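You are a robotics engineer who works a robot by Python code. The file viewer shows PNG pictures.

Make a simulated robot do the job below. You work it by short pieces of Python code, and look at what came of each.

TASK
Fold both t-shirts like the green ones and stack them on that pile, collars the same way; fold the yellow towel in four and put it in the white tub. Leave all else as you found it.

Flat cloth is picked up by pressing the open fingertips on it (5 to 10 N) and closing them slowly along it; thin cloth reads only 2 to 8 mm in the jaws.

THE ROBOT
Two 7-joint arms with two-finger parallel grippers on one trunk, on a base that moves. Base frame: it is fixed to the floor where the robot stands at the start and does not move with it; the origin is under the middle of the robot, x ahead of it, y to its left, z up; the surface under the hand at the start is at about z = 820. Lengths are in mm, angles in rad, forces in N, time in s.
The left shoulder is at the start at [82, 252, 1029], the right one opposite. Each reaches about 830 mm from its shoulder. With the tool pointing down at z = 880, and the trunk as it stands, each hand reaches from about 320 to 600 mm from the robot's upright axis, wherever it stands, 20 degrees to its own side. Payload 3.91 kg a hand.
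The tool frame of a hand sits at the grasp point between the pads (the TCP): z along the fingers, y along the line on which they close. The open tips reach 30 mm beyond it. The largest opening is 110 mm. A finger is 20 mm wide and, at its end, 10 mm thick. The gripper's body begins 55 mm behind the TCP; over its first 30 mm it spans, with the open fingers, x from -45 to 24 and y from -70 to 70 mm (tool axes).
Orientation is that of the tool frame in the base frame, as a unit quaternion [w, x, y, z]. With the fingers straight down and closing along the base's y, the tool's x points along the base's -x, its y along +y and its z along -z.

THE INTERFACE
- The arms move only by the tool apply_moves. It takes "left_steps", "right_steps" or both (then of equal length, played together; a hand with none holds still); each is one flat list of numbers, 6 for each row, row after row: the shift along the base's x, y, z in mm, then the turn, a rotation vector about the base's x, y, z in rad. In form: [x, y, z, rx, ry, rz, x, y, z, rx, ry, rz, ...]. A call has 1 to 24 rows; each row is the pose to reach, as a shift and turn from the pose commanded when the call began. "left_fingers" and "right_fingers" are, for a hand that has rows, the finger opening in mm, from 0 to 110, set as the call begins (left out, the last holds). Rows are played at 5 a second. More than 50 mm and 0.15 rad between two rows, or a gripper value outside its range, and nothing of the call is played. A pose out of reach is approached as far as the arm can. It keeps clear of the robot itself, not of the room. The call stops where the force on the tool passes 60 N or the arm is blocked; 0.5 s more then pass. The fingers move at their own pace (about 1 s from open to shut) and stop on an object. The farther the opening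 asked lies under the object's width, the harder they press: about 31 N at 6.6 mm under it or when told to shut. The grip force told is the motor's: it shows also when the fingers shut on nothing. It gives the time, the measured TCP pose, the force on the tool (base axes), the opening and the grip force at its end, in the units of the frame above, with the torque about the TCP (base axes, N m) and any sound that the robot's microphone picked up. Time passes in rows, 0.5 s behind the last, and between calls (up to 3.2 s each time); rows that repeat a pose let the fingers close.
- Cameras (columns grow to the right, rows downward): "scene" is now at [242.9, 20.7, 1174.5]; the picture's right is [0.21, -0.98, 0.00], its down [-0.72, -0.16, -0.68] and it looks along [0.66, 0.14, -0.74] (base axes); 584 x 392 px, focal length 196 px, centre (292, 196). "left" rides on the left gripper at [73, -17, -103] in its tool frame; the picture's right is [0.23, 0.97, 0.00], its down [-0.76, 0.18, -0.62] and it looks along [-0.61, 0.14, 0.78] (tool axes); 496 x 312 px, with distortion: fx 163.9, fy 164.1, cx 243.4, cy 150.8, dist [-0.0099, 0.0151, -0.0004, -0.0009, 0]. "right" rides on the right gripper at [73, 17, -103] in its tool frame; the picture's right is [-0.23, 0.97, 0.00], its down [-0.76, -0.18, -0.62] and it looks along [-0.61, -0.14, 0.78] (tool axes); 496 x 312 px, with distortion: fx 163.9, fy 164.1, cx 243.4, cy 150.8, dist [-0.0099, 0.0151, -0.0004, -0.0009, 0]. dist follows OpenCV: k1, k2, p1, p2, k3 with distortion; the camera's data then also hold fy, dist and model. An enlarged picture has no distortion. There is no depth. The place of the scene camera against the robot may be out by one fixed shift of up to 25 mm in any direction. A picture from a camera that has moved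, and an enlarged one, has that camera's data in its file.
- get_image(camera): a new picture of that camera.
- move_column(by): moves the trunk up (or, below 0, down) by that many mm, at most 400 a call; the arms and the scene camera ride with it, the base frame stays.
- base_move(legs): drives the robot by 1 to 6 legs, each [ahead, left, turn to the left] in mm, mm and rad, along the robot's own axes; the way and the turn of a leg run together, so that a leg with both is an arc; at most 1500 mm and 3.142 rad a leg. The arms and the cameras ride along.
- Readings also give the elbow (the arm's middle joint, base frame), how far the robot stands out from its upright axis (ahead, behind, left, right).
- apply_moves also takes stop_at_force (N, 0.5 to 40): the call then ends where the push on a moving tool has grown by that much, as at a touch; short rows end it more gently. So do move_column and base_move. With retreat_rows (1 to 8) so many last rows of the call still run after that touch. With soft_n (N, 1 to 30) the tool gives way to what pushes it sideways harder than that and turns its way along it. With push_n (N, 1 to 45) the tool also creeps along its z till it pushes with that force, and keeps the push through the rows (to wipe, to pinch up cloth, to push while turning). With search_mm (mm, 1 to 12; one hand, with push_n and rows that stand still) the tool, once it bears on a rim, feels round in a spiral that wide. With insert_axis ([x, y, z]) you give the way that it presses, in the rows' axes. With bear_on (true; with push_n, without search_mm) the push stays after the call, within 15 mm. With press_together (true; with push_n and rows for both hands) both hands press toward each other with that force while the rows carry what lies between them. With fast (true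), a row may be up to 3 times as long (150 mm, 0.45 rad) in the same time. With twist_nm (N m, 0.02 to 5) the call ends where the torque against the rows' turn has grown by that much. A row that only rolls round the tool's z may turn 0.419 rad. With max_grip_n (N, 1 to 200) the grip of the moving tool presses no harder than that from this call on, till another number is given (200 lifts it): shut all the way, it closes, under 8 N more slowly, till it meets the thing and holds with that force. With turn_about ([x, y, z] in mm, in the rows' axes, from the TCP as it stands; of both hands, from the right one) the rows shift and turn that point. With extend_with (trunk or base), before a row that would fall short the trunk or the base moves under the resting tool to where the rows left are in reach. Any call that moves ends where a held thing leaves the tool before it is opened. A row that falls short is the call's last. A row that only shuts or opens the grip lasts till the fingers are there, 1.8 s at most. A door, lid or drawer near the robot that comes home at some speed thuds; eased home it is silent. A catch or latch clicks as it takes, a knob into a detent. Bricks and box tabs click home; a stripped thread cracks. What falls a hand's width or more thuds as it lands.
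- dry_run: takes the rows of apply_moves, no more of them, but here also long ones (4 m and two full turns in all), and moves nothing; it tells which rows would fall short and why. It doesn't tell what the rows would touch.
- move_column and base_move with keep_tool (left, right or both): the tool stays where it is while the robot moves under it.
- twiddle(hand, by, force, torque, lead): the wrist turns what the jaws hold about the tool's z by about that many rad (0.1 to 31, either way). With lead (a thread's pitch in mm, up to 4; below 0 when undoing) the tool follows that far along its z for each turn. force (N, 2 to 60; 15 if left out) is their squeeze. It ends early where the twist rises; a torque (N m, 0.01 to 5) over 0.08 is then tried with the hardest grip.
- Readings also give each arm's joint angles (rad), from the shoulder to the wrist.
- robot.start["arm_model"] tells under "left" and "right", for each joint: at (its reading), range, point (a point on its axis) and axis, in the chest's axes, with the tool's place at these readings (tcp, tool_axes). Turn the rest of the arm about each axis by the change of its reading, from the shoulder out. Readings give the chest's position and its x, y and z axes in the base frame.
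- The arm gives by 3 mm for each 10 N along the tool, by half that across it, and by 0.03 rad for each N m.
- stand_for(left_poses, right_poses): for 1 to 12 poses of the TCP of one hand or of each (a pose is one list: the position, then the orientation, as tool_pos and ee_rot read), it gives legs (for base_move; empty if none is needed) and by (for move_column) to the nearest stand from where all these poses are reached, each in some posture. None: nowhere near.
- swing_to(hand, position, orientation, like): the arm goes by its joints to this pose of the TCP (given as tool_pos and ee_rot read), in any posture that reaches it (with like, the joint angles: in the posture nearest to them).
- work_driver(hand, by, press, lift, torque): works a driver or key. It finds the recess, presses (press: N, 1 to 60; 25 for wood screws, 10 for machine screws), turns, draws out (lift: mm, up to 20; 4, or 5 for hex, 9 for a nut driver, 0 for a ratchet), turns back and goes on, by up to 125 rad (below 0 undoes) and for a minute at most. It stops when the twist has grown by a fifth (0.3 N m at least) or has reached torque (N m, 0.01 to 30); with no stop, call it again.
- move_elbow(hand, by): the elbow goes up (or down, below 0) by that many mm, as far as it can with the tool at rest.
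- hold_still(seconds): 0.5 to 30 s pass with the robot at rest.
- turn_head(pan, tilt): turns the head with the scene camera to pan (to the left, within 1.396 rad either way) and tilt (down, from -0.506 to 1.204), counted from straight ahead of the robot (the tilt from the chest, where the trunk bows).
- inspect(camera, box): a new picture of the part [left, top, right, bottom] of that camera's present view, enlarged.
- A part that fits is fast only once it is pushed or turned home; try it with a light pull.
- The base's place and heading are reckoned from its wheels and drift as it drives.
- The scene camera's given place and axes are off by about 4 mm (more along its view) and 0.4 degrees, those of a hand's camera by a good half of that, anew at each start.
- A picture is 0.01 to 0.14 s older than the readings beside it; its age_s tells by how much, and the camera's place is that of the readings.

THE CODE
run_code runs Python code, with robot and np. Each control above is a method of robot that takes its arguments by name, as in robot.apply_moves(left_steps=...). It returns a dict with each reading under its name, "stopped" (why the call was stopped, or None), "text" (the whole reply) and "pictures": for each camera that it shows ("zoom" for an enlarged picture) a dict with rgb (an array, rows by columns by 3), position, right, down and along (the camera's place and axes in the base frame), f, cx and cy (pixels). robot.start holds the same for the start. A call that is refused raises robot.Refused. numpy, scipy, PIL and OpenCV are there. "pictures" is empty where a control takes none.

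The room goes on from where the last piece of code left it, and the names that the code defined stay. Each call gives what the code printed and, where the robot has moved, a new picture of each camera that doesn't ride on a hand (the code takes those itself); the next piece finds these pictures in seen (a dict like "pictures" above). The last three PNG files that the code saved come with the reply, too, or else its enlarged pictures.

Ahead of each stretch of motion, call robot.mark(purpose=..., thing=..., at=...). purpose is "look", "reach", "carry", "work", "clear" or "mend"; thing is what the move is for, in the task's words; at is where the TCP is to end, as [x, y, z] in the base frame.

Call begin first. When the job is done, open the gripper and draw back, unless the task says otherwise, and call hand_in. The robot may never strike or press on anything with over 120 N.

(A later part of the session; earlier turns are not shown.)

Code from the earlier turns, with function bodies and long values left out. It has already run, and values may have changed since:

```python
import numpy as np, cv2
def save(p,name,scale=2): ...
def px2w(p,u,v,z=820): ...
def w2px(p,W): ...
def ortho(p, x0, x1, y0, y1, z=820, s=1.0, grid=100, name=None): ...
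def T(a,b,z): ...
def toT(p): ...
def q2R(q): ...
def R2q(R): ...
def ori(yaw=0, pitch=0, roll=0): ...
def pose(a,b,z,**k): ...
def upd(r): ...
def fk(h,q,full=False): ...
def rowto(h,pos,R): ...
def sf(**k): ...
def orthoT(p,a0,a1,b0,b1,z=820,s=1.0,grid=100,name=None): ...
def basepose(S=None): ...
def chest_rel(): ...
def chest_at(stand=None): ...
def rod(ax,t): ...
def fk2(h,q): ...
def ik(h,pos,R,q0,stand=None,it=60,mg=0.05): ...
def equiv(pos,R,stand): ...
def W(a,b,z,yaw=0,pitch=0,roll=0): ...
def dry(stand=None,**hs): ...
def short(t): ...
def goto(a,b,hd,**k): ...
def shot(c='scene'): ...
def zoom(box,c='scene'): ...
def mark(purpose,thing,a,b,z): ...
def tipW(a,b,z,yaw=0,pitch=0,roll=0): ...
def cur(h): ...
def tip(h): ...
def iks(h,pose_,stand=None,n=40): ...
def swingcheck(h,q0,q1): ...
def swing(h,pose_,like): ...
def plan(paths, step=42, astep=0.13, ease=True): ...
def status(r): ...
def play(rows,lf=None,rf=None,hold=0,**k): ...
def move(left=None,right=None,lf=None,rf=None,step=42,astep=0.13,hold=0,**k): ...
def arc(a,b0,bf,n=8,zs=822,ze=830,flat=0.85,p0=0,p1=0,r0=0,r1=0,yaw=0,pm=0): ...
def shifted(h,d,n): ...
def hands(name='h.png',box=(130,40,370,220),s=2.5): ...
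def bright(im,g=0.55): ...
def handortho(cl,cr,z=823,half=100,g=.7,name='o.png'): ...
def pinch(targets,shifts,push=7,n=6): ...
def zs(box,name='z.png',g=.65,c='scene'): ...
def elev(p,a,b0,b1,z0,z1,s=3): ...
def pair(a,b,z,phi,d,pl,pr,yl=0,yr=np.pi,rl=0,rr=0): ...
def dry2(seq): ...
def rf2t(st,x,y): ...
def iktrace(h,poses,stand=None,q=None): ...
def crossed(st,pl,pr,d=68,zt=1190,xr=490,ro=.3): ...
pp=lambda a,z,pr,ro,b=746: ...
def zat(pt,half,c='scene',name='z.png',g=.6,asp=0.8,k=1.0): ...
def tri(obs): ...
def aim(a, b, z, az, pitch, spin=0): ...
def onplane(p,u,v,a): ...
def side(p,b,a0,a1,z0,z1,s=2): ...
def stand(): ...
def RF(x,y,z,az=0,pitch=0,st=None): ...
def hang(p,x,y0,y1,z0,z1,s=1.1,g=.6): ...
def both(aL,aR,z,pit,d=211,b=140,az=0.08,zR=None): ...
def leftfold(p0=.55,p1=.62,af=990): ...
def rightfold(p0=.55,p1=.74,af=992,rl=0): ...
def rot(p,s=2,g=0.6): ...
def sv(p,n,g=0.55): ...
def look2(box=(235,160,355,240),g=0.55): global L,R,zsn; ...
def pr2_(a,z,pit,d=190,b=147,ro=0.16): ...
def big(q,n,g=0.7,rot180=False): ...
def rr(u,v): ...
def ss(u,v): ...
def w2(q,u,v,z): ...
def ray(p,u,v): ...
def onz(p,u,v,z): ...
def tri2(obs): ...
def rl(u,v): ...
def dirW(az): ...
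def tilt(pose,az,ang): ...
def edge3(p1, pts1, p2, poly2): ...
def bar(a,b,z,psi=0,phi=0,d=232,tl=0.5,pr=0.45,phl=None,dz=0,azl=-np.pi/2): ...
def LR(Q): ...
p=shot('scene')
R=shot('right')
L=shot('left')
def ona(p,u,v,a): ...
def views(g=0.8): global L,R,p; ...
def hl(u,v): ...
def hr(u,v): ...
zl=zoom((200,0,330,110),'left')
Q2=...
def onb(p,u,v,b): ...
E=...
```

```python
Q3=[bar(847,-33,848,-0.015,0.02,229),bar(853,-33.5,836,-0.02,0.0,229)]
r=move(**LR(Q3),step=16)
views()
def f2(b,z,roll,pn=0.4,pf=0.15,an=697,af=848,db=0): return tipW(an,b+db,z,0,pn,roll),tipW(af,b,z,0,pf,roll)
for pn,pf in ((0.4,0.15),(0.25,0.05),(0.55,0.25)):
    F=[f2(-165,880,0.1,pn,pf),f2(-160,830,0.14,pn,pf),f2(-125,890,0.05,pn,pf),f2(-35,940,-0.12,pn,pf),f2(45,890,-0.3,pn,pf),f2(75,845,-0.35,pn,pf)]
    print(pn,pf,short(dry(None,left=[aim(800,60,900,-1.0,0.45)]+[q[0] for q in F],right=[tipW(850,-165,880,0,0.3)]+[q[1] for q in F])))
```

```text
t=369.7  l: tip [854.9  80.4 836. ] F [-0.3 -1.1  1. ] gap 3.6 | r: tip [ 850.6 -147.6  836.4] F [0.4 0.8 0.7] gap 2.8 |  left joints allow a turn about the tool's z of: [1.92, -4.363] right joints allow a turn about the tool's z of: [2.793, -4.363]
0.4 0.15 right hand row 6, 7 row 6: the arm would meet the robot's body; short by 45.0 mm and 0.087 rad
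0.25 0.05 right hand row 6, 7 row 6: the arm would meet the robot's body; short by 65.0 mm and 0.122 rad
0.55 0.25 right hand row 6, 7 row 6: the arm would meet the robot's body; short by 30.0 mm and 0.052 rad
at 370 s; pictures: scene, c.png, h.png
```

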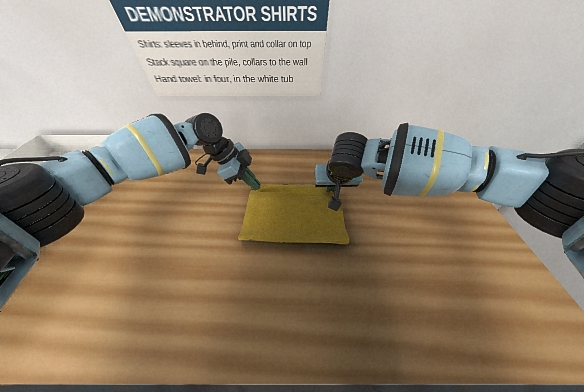

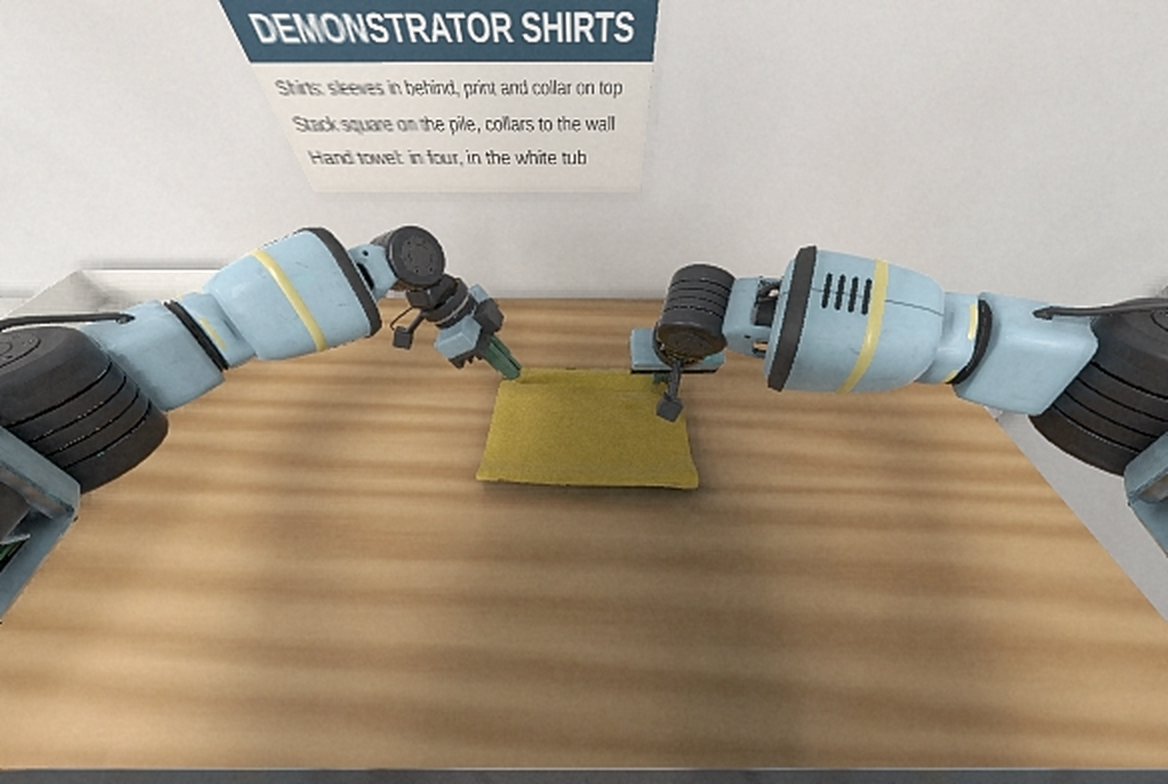

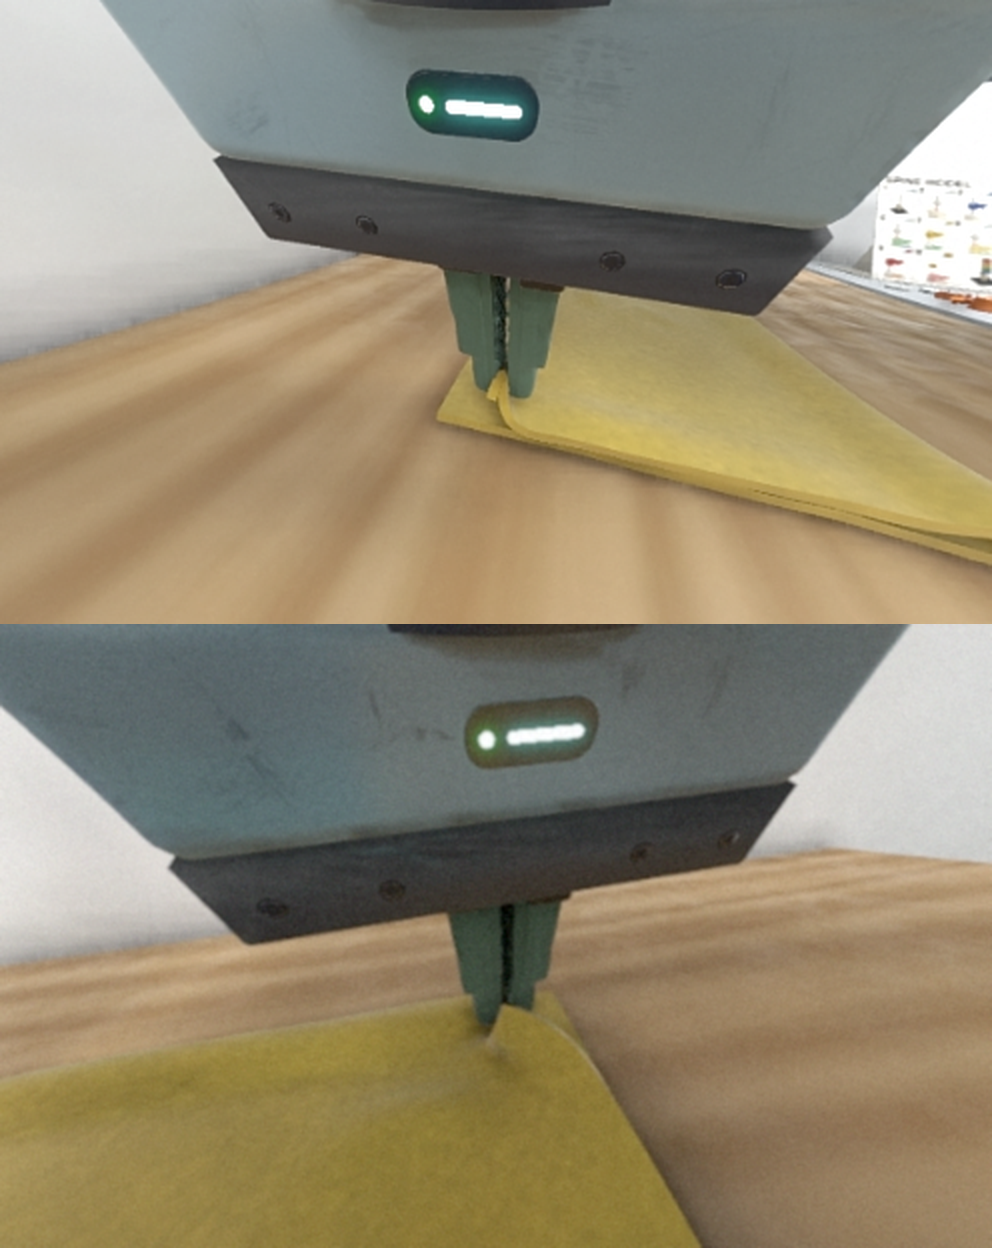

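```python
def pathF(r1,pn,pf,an=697,af=848):
    return [f2(-165,880,0.1,pn,pf,an,af),f2(-160,830,0.12,pn,pf,an,af),f2(-125,890,0.12+(r1-0.12)*0.2,pn,pf,an,af),f2(-35,940,0.12+(r1-0.12)*0.5,pn,pf,an,af),f2(45,890,0.12+(r1-0.12)*0.85,pn,pf,an,af),f2(80,845,r1,pn,pf,an,af),f2(115,850,r1,pn,pf,an,af)]
for st in (None,(232,20,0),(232,60,0)):
  for r1 in (0,-0.15,-0.3):
    F=pathF(r1,0.45,0.25)
    print(st,r1,'far=R',short(dry(st,left=[aim(800,60,900,-1.0,0.45)]+[q[0] for q in F],right=[tipW(850,-165,880,0,0.3)]+[q[1] for q in F]))[:200])
for r1 in (-0.3,-0.5):
    F=pathF(r1,0.45,0.25)
    print(r1,'far=L',short(dry(None,left=[aim(850,60,900,-1.0,0.45)]+[q[1] for q in F],right=[tipW(780,-165,880,0,0.45)]+[q[0] for q in F]))[:200])
```

```text
None 0 far=R right hand row 7, 8 row 7: the arm would meet the robot's body; short by 6.0 mm and 0.0 rad
None -0.15 far=R right hand row 7, 8 row 7: the arm would meet the robot's body; short by 48.0 mm and 0.035 rad
None -0.3 far=R right hand row 6, 7, 8 row 6: the arm would meet the robot's body; short by 19.0 mm and 0.035 rad
(232, 20, 0) 0 far=R left hand row 2, 3, 4 row 2: the arm would meet the robot's body; short by 27.0 mm and 0.105 rad
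(232, 20, 0) -0.15 far=R left hand row 2, 3, 4 row 2: the arm would meet the robot's body; short by 27.0 mm and 0.105 rad | right hand row 8 row 8: the arm would meet the robot's body; short by 21.0 mm and 0.0 rad
(232, 20, 0) -0.3 far=R left hand row 2, 3, 4 row 2: the arm would meet the robot's body; short by 27.0 mm and 0.105 rad | right hand row 7, 8 row 7: the arm would meet the robot's body; short by 22.0 mm and 0.017 rad
(232, 60, 0) 0 far=R left hand row 2, 3, 4 row 2: the arm would meet the robot's body; short by 62.0 mm and 0.227 rad
(232, 60, 0) -0.15 far=R left hand row 2, 3, 4 row 2: the arm would meet the robot's body; short by 62.0 mm and 0.227 rad
(232, 60, 0) -0.3 far=R left hand row 2, 3, 4 row 2: the arm would meet the robot's body; short by 62.0 mm and 0.227 rad | right hand row 8 row 8: the arm would meet the robot's body; short by 13.0 mm and 0.0 rad
-0.3 far=L left hand row 2, 3, 4 row 2: the arm would meet the robot's body; short by 33.0 mm and 0.14 rad | right hand row 8 row 8: the arm would meet the robot's body; short by 35.0 mm and 0.0 rad
-0.5 far=L left hand row 2, 3, 4 row 2: the arm would meet the robot's body; short by 33.0 mm and 0.14 rad | right hand row 7, 8 row 7: the arm would meet the robot's body; short by 48.0 mm and 0.087 rad
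at 370 s; pictures: scene
```

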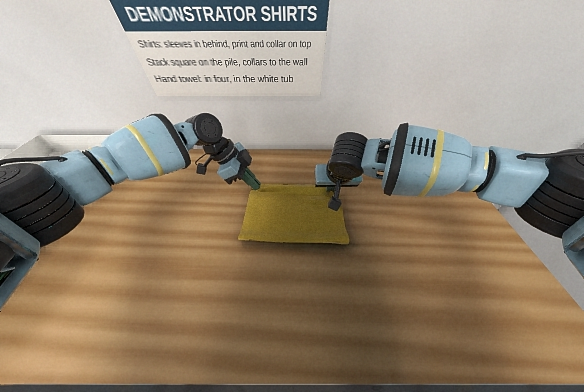

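```python
mark('reach','yellow towel',775,-160,830)
pl=[aim(872,80,838,-1.59,0.5),aim(874,80,860,-1.55,0.5),aim(850,60,895,-1.35,0.5),aim(760,-40,900,-0.7,0.48),tipW(702,-135,885,-0.1,0.45,0.06),tipW(702,-158,862,0,0.45,0.12)]
pr=[tipW(851,-166,838,0,0.45,0),tipW(851,-168,850,0,0.42,0.02),tipW(851,-168,862,0,0.36,0.05),tipW(848,-165,866,0,0.28,0.09),tipW(845,-162,864,0,0.25,0.12),tipW(845,-162,862,0,0.25,0.12)]
print(short(dry(None,left=pl,right=pr)))
F=[f2(-160,830,0.12,0.45,0.25,702,845),f2(-140,828,0.12,0.45,0.25,702,845),f2(-132,862,0.08,0.45,0.25,702,845),f2(-98,902,-0.02,0.45,0.25,702,845)]
print(short(dry(None,left=pl[2:]+[q[0] for q in F],right=pr[2:]+[q[1] for q in F])))
F2=[f2(22,902,-0.02,0.45,0.25,702,845),f2(55,875,-0.25,0.45,0.25,702,845),f2(70,848,-0.35,0.45,0.25,702,845),f2(115,852,-0.3,0.45,0.25,702,845)]
print(short(dry((231,85,0),**LR(F2))))
```

```text
ok
ok
ok
at 370 s; pictures: scene
```

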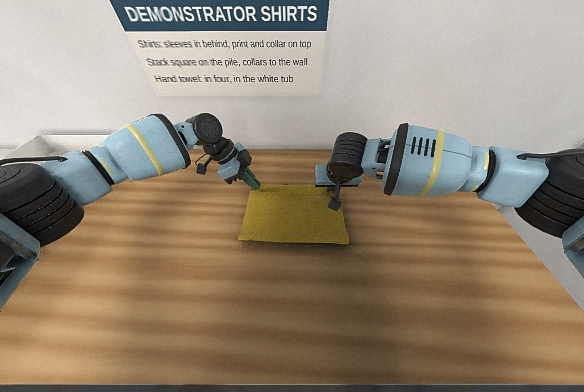

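```python
rows=plan({'left':pl[:1],'right':pr[:1]},step=7)
n0=len(rows['left'])
# one flowing call: open while easing outward, then travel
def plan_from(starts,paths,step):
    global cur
    old=cur
    try:
        cur=lambda h: starts[h]
        return plan(paths,step=step)
    finally: cur=old
rest=plan_from({'left':pl[0],'right':pr[0]},{'left':pl[1:],'right':pr[1:]},40)
for k in rows: rows[k]=rows[k]+rest[k]
print(len(rows['left']))
r=play(rows,lf=48,rf=48)
views()
```

```text
17
t=373.6  l: tip [ 702.1 -157.   861.5] F [-0.1  0.5  0.6] gap 47.8 | r: tip [ 844.8 -161.9  861.5] F [0.5 0.1 0. ] gap 47.8 |  left joints allow a turn about the tool's z of: [1.396, -1.745] right joints allow a turn about the tool's z of: [1.92, -4.014]
at 374 s; pictures: scene, c.png, h.png
```

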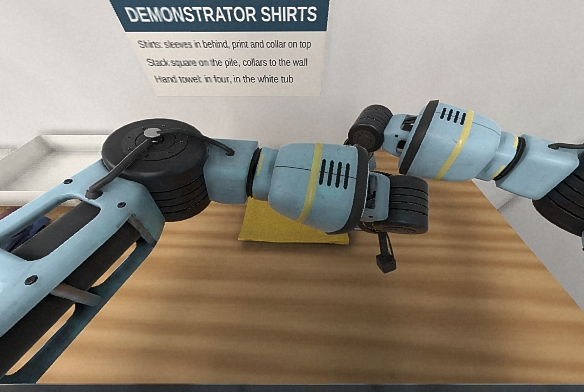

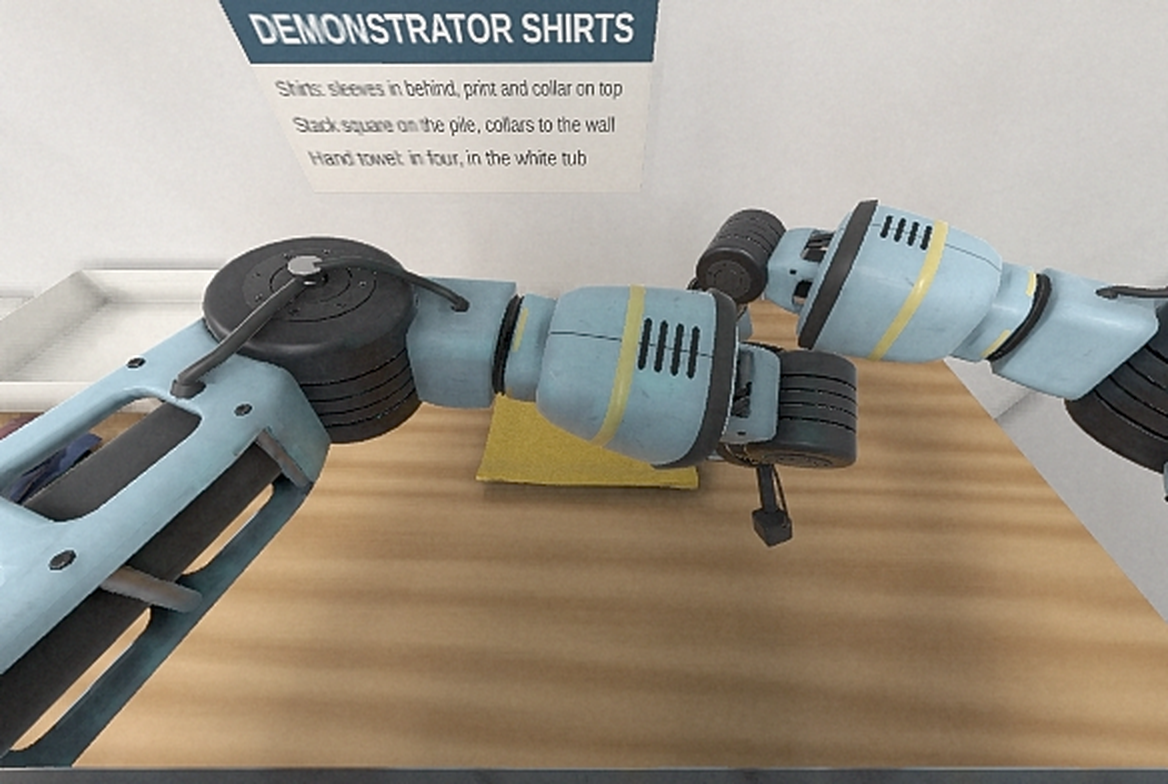

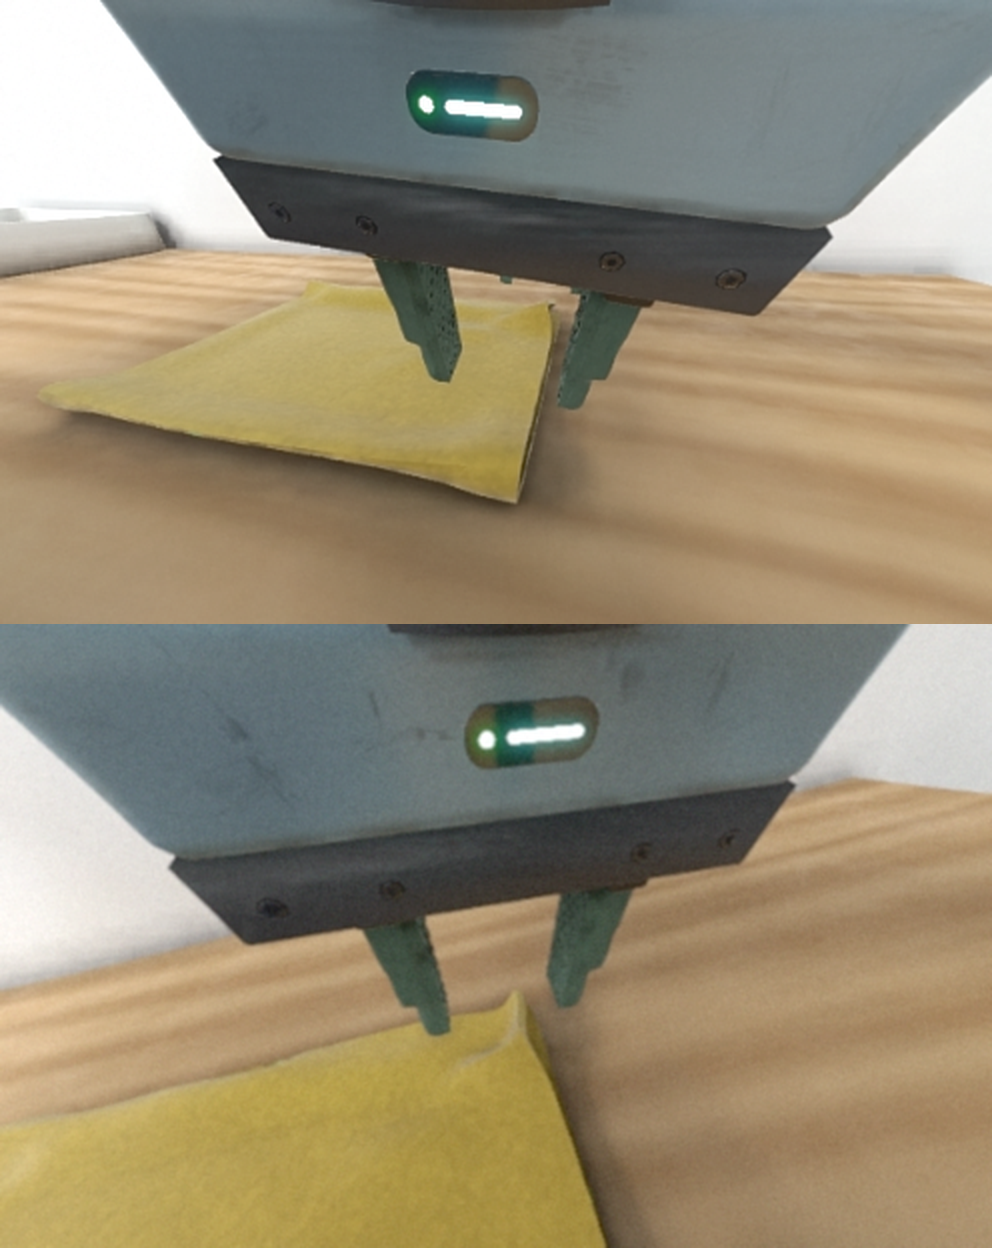

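```python
zl=zoom((150,30,330,170),'left'); big(zl,'a.png',0.8,True)
zr=zoom((160,40,320,150),'right'); big(zr,'b.png',0.8,True)
print([np.round(onz(*hl(u,v),821),1) for u,v in ((519,502),(536,420),(552,345))])
print([np.round(onz(*hr(u,v),821),1) for u,v in ((549,1065),(572,1130),(605,1240))])
print([np.round(onz(*hl(u,v),826),1) for u,v in ((38,398),(305,292))])
```

```text
[array([ 670.1, -169.7,  821. ]), array([ 720.4, -170.7,  821. ]), array([ 807.2, -172.7,  821. ])]
[array([ 829.8, -174.2,  821. ]), array([ 798.1, -173.4,  821. ]), array([ 762.7, -170.6,  821. ])]
[array([681.3, 121.8, 826. ]), array([872.6, 109.1, 826. ])]
at 374 s; pictures: a.png, b.png
```

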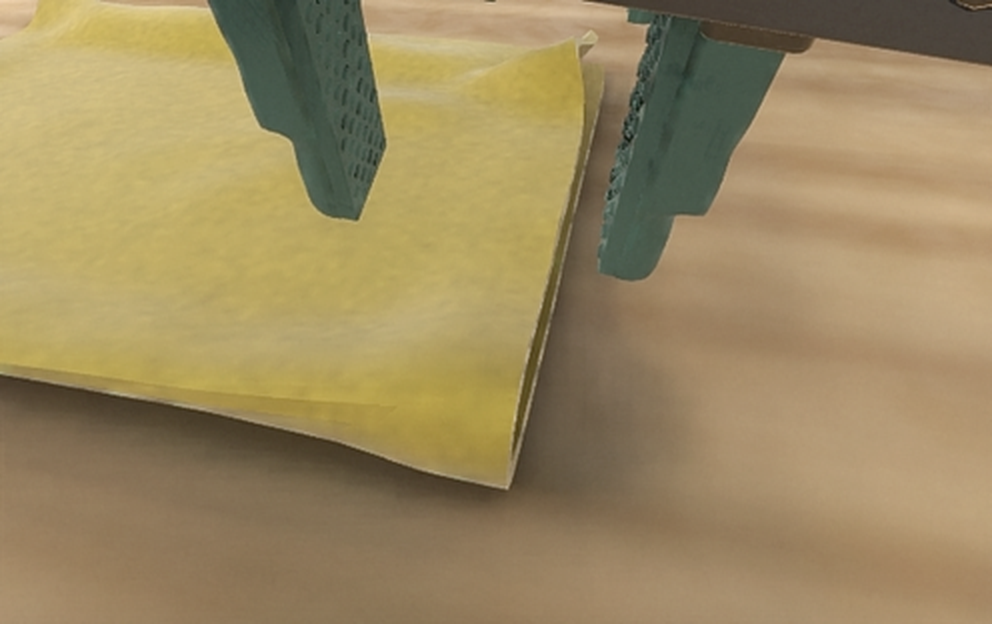

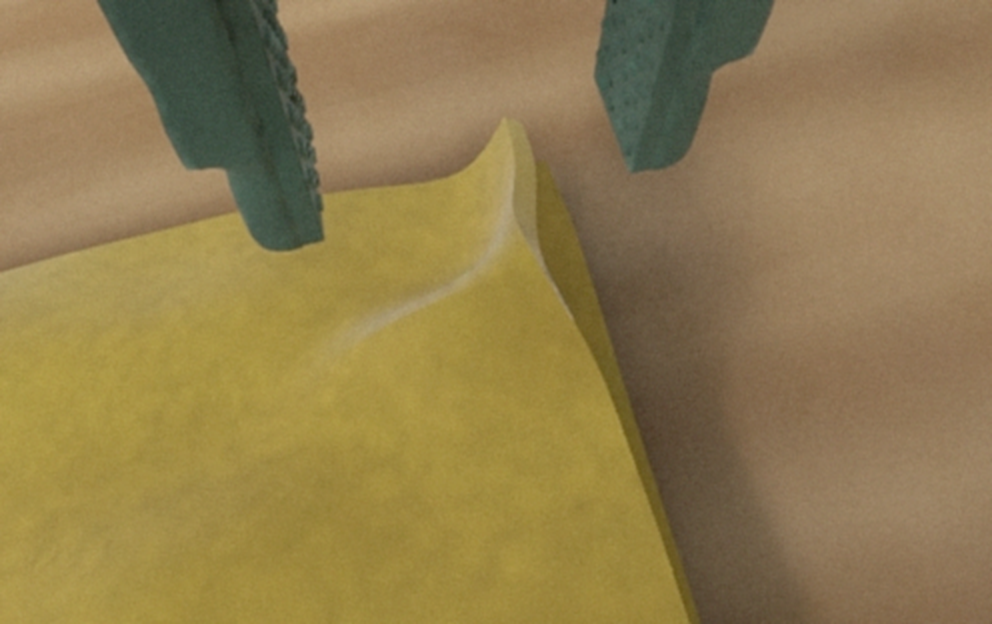

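```python
r=move(left=[tipW(700,-156,838,0,0.45,0.12)],right=[tipW(842,-160,837,0,0.25,0.12)],step=16)
pinch({'left':tipW(701,-157,831,0,0.45,0.12),'right':tipW(842,-161,829,0,0.25,0.12)},{'left':(0,17,-1.5),'right':(0,17,-1.5)},push=8)
zl=zoom((150,30,330,170),'left'); big(zl,'a.png',0.8,True)
zr=zoom((160,40,320,150),'right'); big(zr,'b.png',0.8,True)
```

```text
t=374.4  l: tip [ 699.5 -156.2  838.2] F [-0.1  0.7  0.6] gap 47.8 | r: tip [ 842.3 -159.9  837.8] F [ 0.6 -0.   0.3] gap 47.8 |  left joints allow a turn about the tool's z of: [1.222, -1.92] right joints allow a turn about the tool's z of: [2.269, -4.014]
t=375.9  l: tip [ 703.4 -157.   825.9] F [-2.8  2.2  7.7] gap 47.8 | r: tip [ 843.1 -160.7  824.5] F [-1.9 -0.4  7.2] gap 47.8 |  left joints allow a turn about the tool's z of: [1.222, -1.92] right joints allow a turn about the tool's z of: [2.094, -4.014]
t=377.5  l: tip [ 703.8 -141.5  826.6] F [-0.1 -2.3  9.2] gap 8.4 | r: tip [ 843.8 -144.9  825.5] F [ 0.2 -2.1  6.7] gap 7.6 |  left joints allow a turn about the tool's z of: [2.094, -1.92] right joints allow a turn about the tool's z of: [2.094, -4.014]
at 378 s; pictures: scene, a.png, b.png
```

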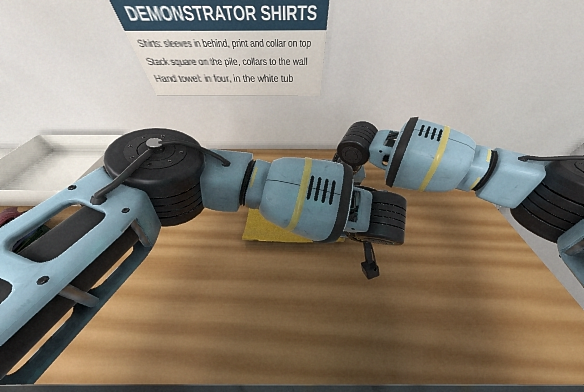

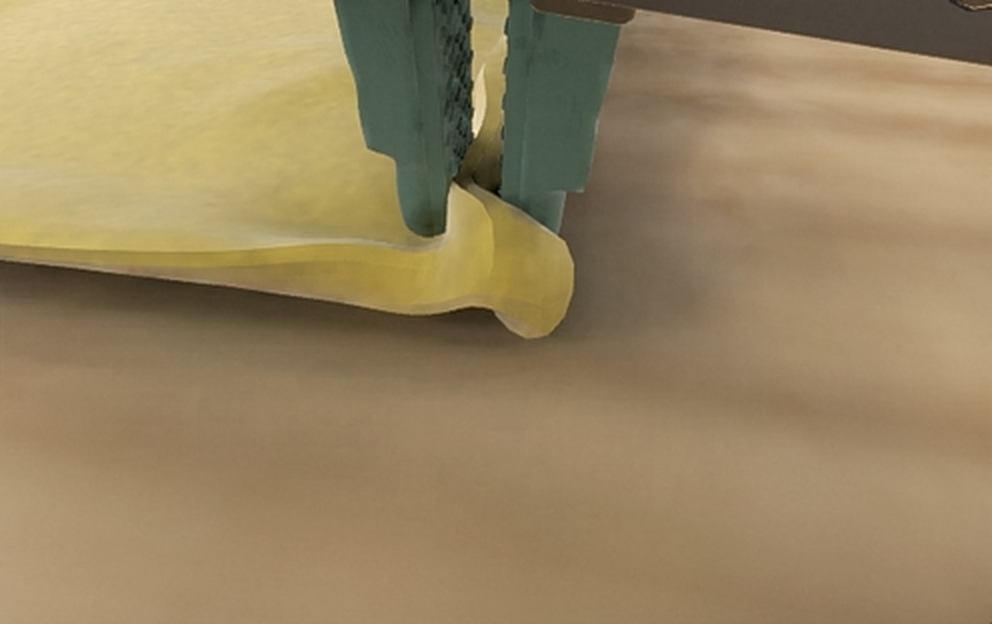

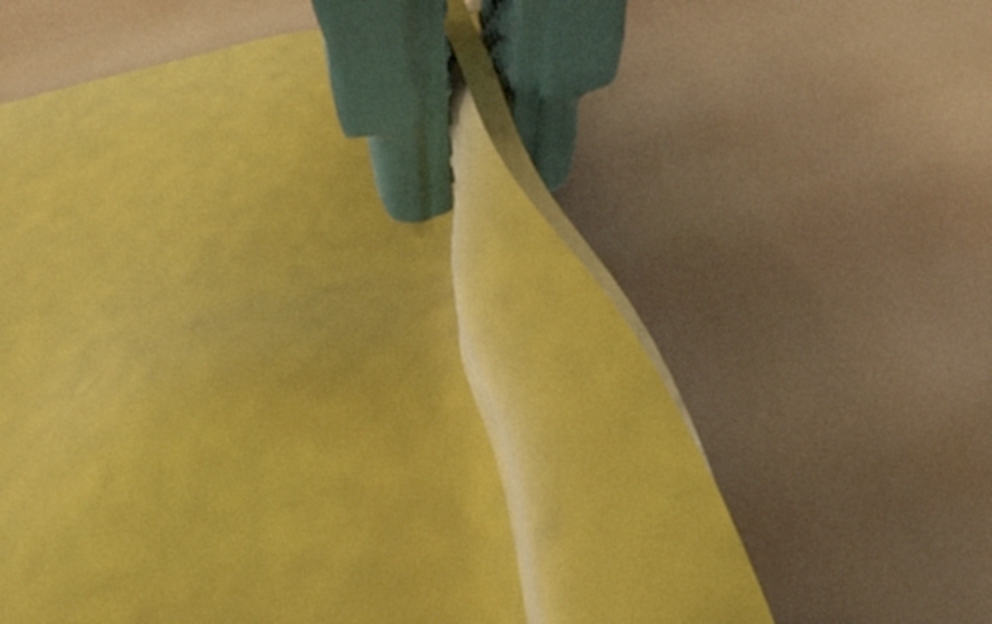

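```python
mark('work','yellow towel',773,68,845)
def g2(b,z,roll,pn=0.45,pf=0.25,an=703,af=843,db=3): return f2(b,z,roll,pn,pf,an,af,db)
F=[g2(-136,862,0.08),g2(-100,905,-0.02)]
r=move(**LR(F),step=24)
views()
```

```text
t=379.7  l: tip [703.9 -94.8 901.3] F [-0.1  0.2  0.1] gap 8.0 | r: tip [842.8 -98.3 899.3] F [ 0.6 -0.   0.2] gap 7.2 |  left joints allow a turn about the tool's z of: [3.665, -1.571] right joints allow a turn about the tool's z of: [1.92, -4.014]
at 380 s; pictures: scene, c.png, h.png
```

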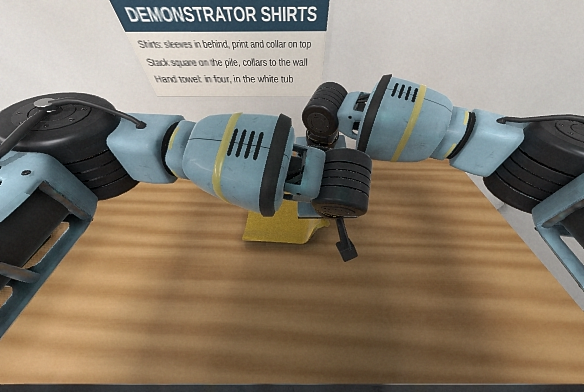

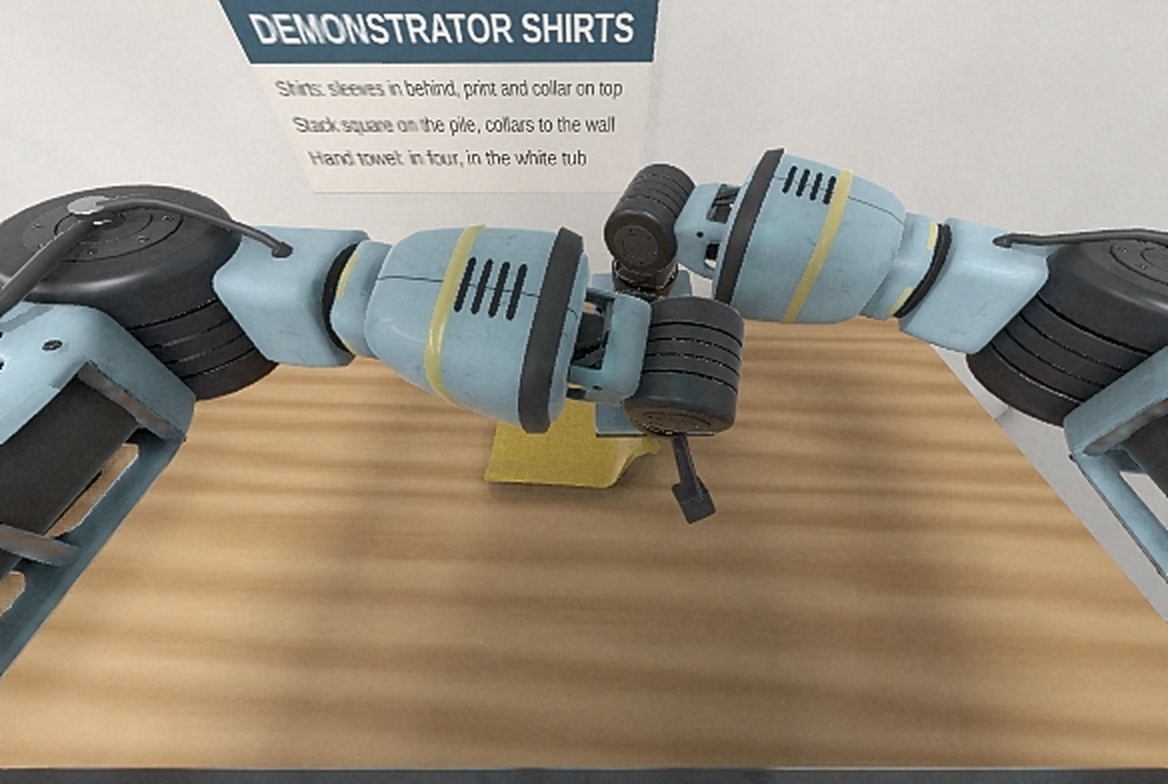

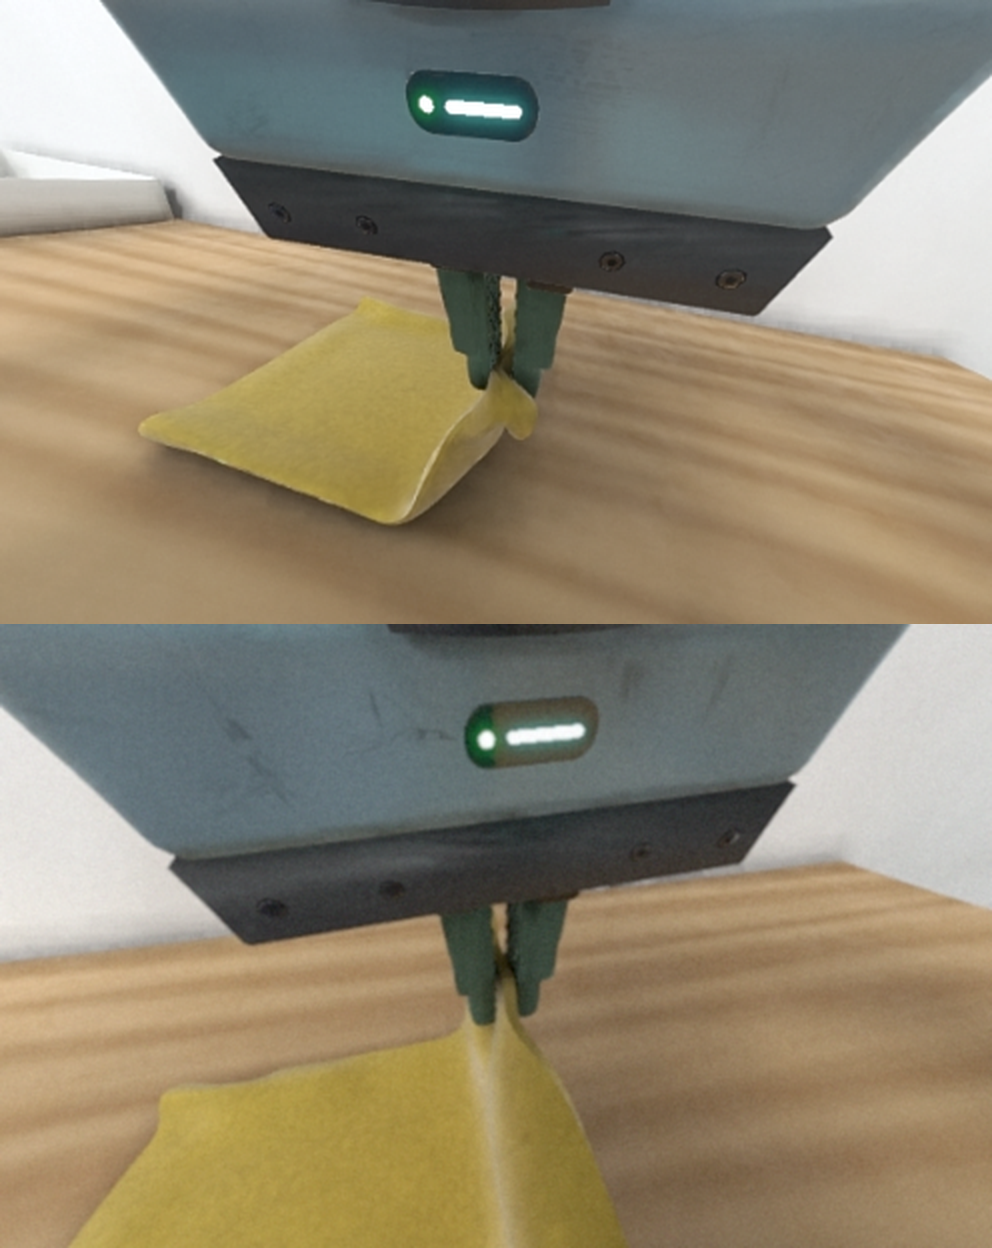

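```python
print([np.round(onz(*hl(u,v),828),1) for u,v in ((138,430),(362,302))],np.round(onz(*hr(160,1095),830),1))
r=goto(229,72,0.005)
print(stand(),tip('left'),tip('right'))
views()
```

```text
[array([678.8, 103.3, 828. ]), array([880.1,  96.1, 828. ])] [884.  101.6 830. ]
stand [225.4  69.2] -0.002 None
(np.float64(225.41957445857525), np.float64(69.23254618252065), -0.0020000000000000018) [703.05737949   8.9450085  900.8665395 ] [842.03514168   4.77783078 899.5376893 ]
at 382 s; pictures: scene, c.png, h.png
```

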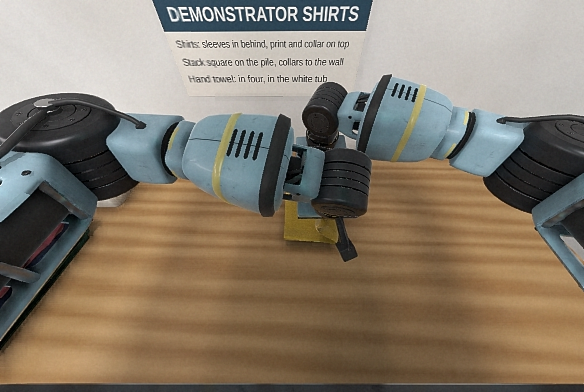

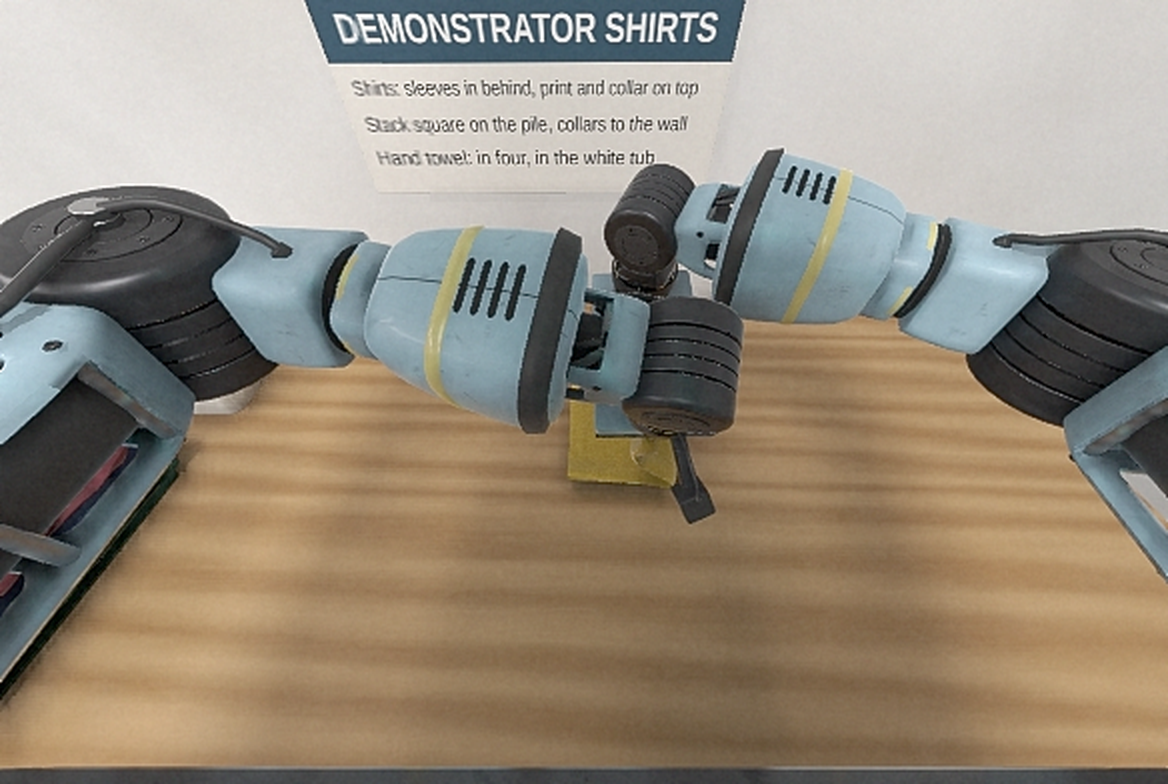

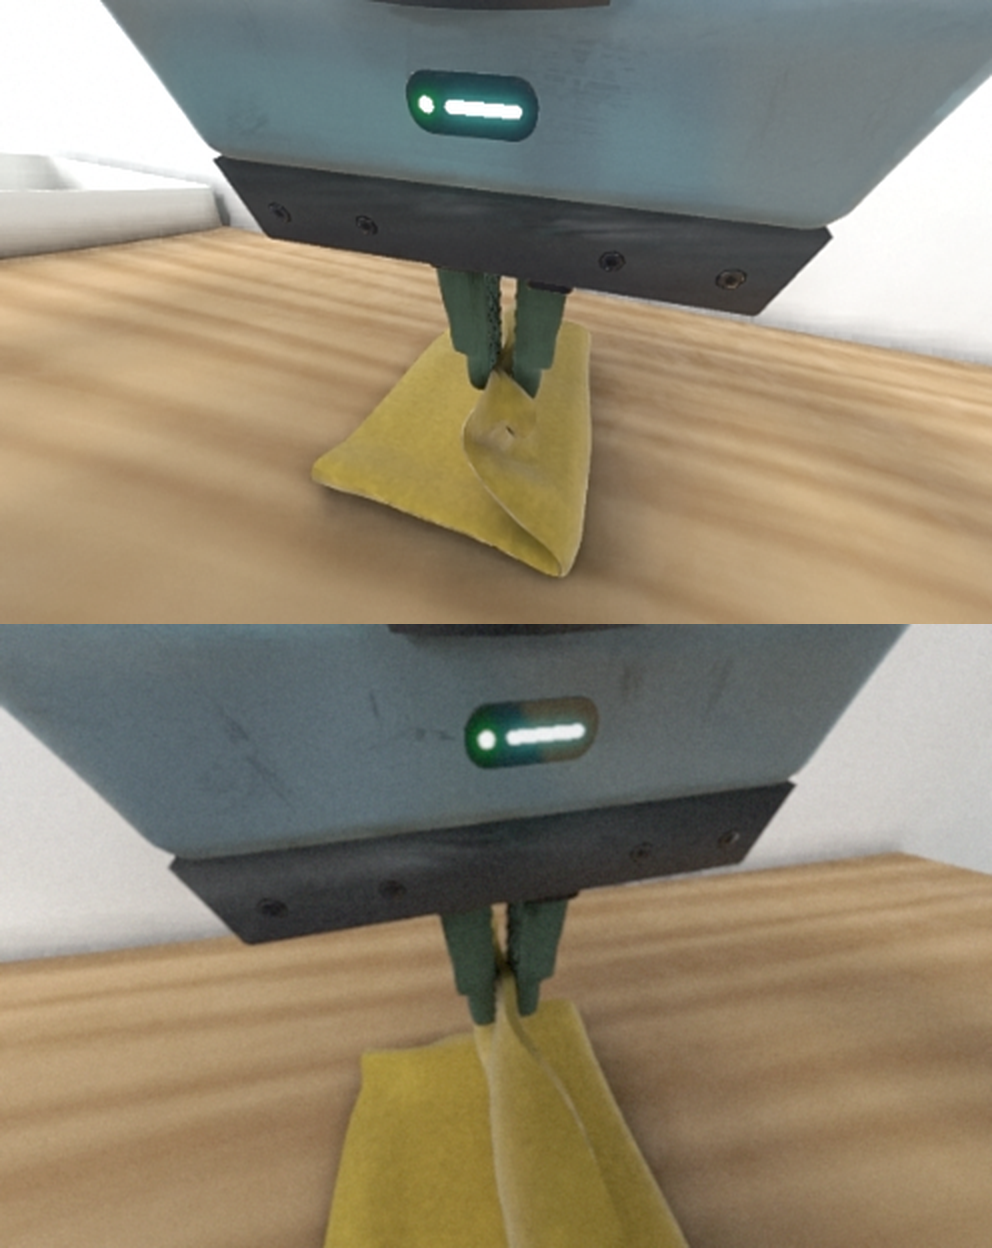

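```python
print('near',np.round(onz(*hl(312,470),828),1),'mid',np.round(onz(*hl(400,385),828),1),'fold',np.round(onz(*hl(565,573),828),1))
print('far',np.round(onz(*hr(362,1053),834),1),np.round(onz(*hr(355,1110),828),1),np.round(onz(*hr(328,1240),828),1),'fold',np.round(onz(*hr(580,1010),836),1))
for r1 in (-0.45,-0.6,-0.75):
    F2=[g2(35,888,r1*0.4,an=705,af=848),g2(56,866,r1*0.8,an=706,af=850),g2(66,848,r1,an=706,af=850)]
    print(r1,short(dry(None,**LR(F2))))
```

```text
near [681.9 101.4 828. ] mid [762.4  92.2 828. ] fold [668.2 -35.3 828. ]
far [880.2  90.6 834. ] [846.9  92.5 828. ] [791.9  96.2 828. ] fold [876.9 -54.5 836. ]
-0.45 ok
-0.6 right hand row 3 row 3: the arm would meet the robot's body; short by 12.0 mm and 0.052 rad
-0.75 right hand row 3 row 3: the arm would meet the robot's body; short by 27.0 mm and 0.175 rad
at 382 s; pictures: scene
```

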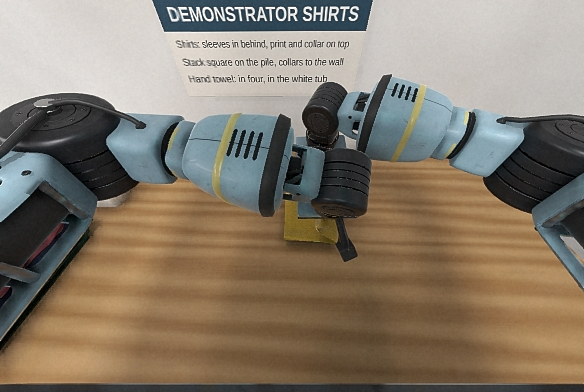

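```python
F2=[g2(33,888,-0.18,an=707,af=847,db=4),g2(53,866,-0.36,an=710,af=850,db=4),g2(61,846,-0.45,an=711,af=851,db=4)]
print(short(dry(None,**LR(F2))))
r=move(**LR(F2),step=20)
zl=zoom((150,10,330,150),'left'); big(zl,'a.png',0.8,True)
zr=zoom((150,10,330,150),'right'); big(zr,'b.png',0.8,True)
```

```text
ok
t=383.3  l: tip [710.1  65.4 846.8] F [-0.2  0.4  2. ] gap 7.6 | r: tip [850.4  61.  846.2] F [ 0.1 -0.2  0.7] gap 7.2 |  left joints allow a turn about the tool's z of: [3.491, -1.571] right joints allow a turn about the tool's z of: [2.094, -4.014]
at 383 s; pictures: scene, a.png, b.png
```

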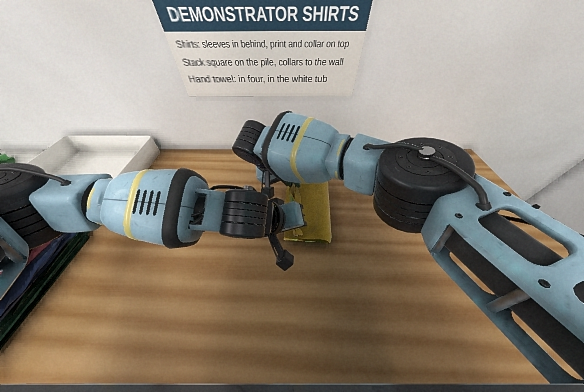

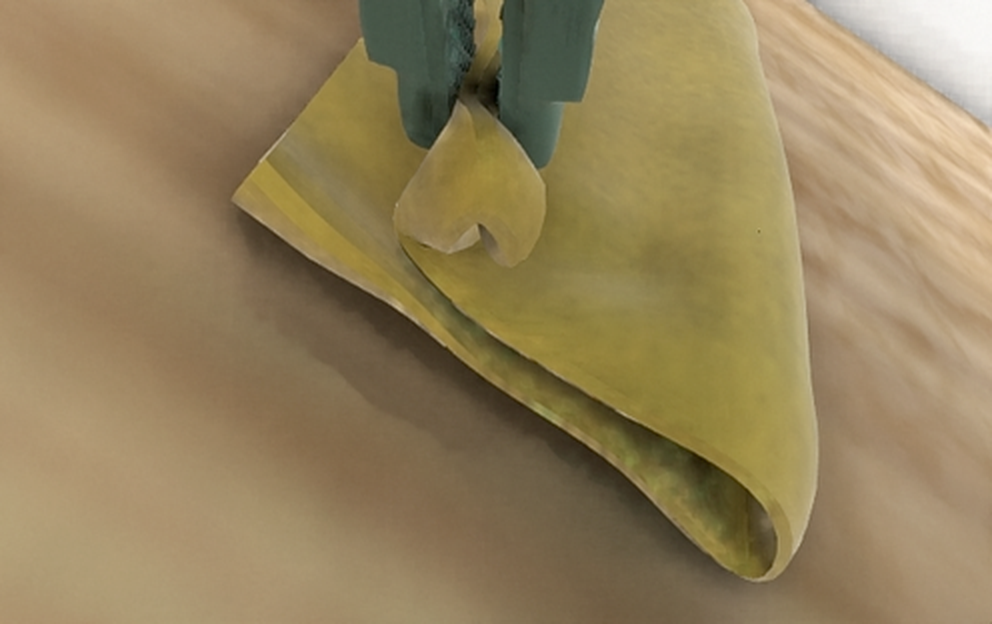

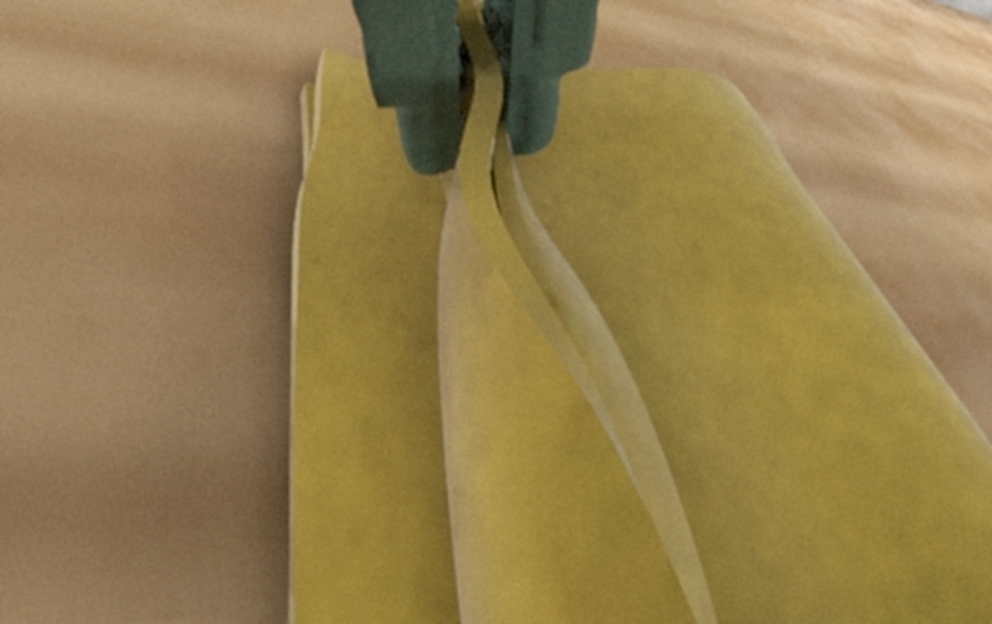

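```python
mark('clear','yellow towel',780,58,850)
F3=[g2(60,850,-0.3,an=711,af=851,db=4),g2(56,849,-0.05,an=711,af=851,db=4)]
rows=plan(LR(F3),step=8,astep=0.1)
r=play(rows,lf=54,rf=54)
zl=zoom((140,10,340,150),'left'); big(zl,'a.png',0.8,True)
zr=zoom((140,10,340,150),'right'); big(zr,'b.png',0.8,True)
```

```text
t=384.7  l: tip [711.8  59.8 848.1] F [-0.1  0.5  0.4] gap 54.4 | r: tip [851.6  56.8 849.3] F [ 0.6 -0.1  0.3] gap 53.6 |  left joints allow a turn about the tool's z of: [5.061, -2.094] right joints allow a turn about the tool's z of: [1.92, -4.014]
at 385 s; pictures: scene, a.png, b.png
```

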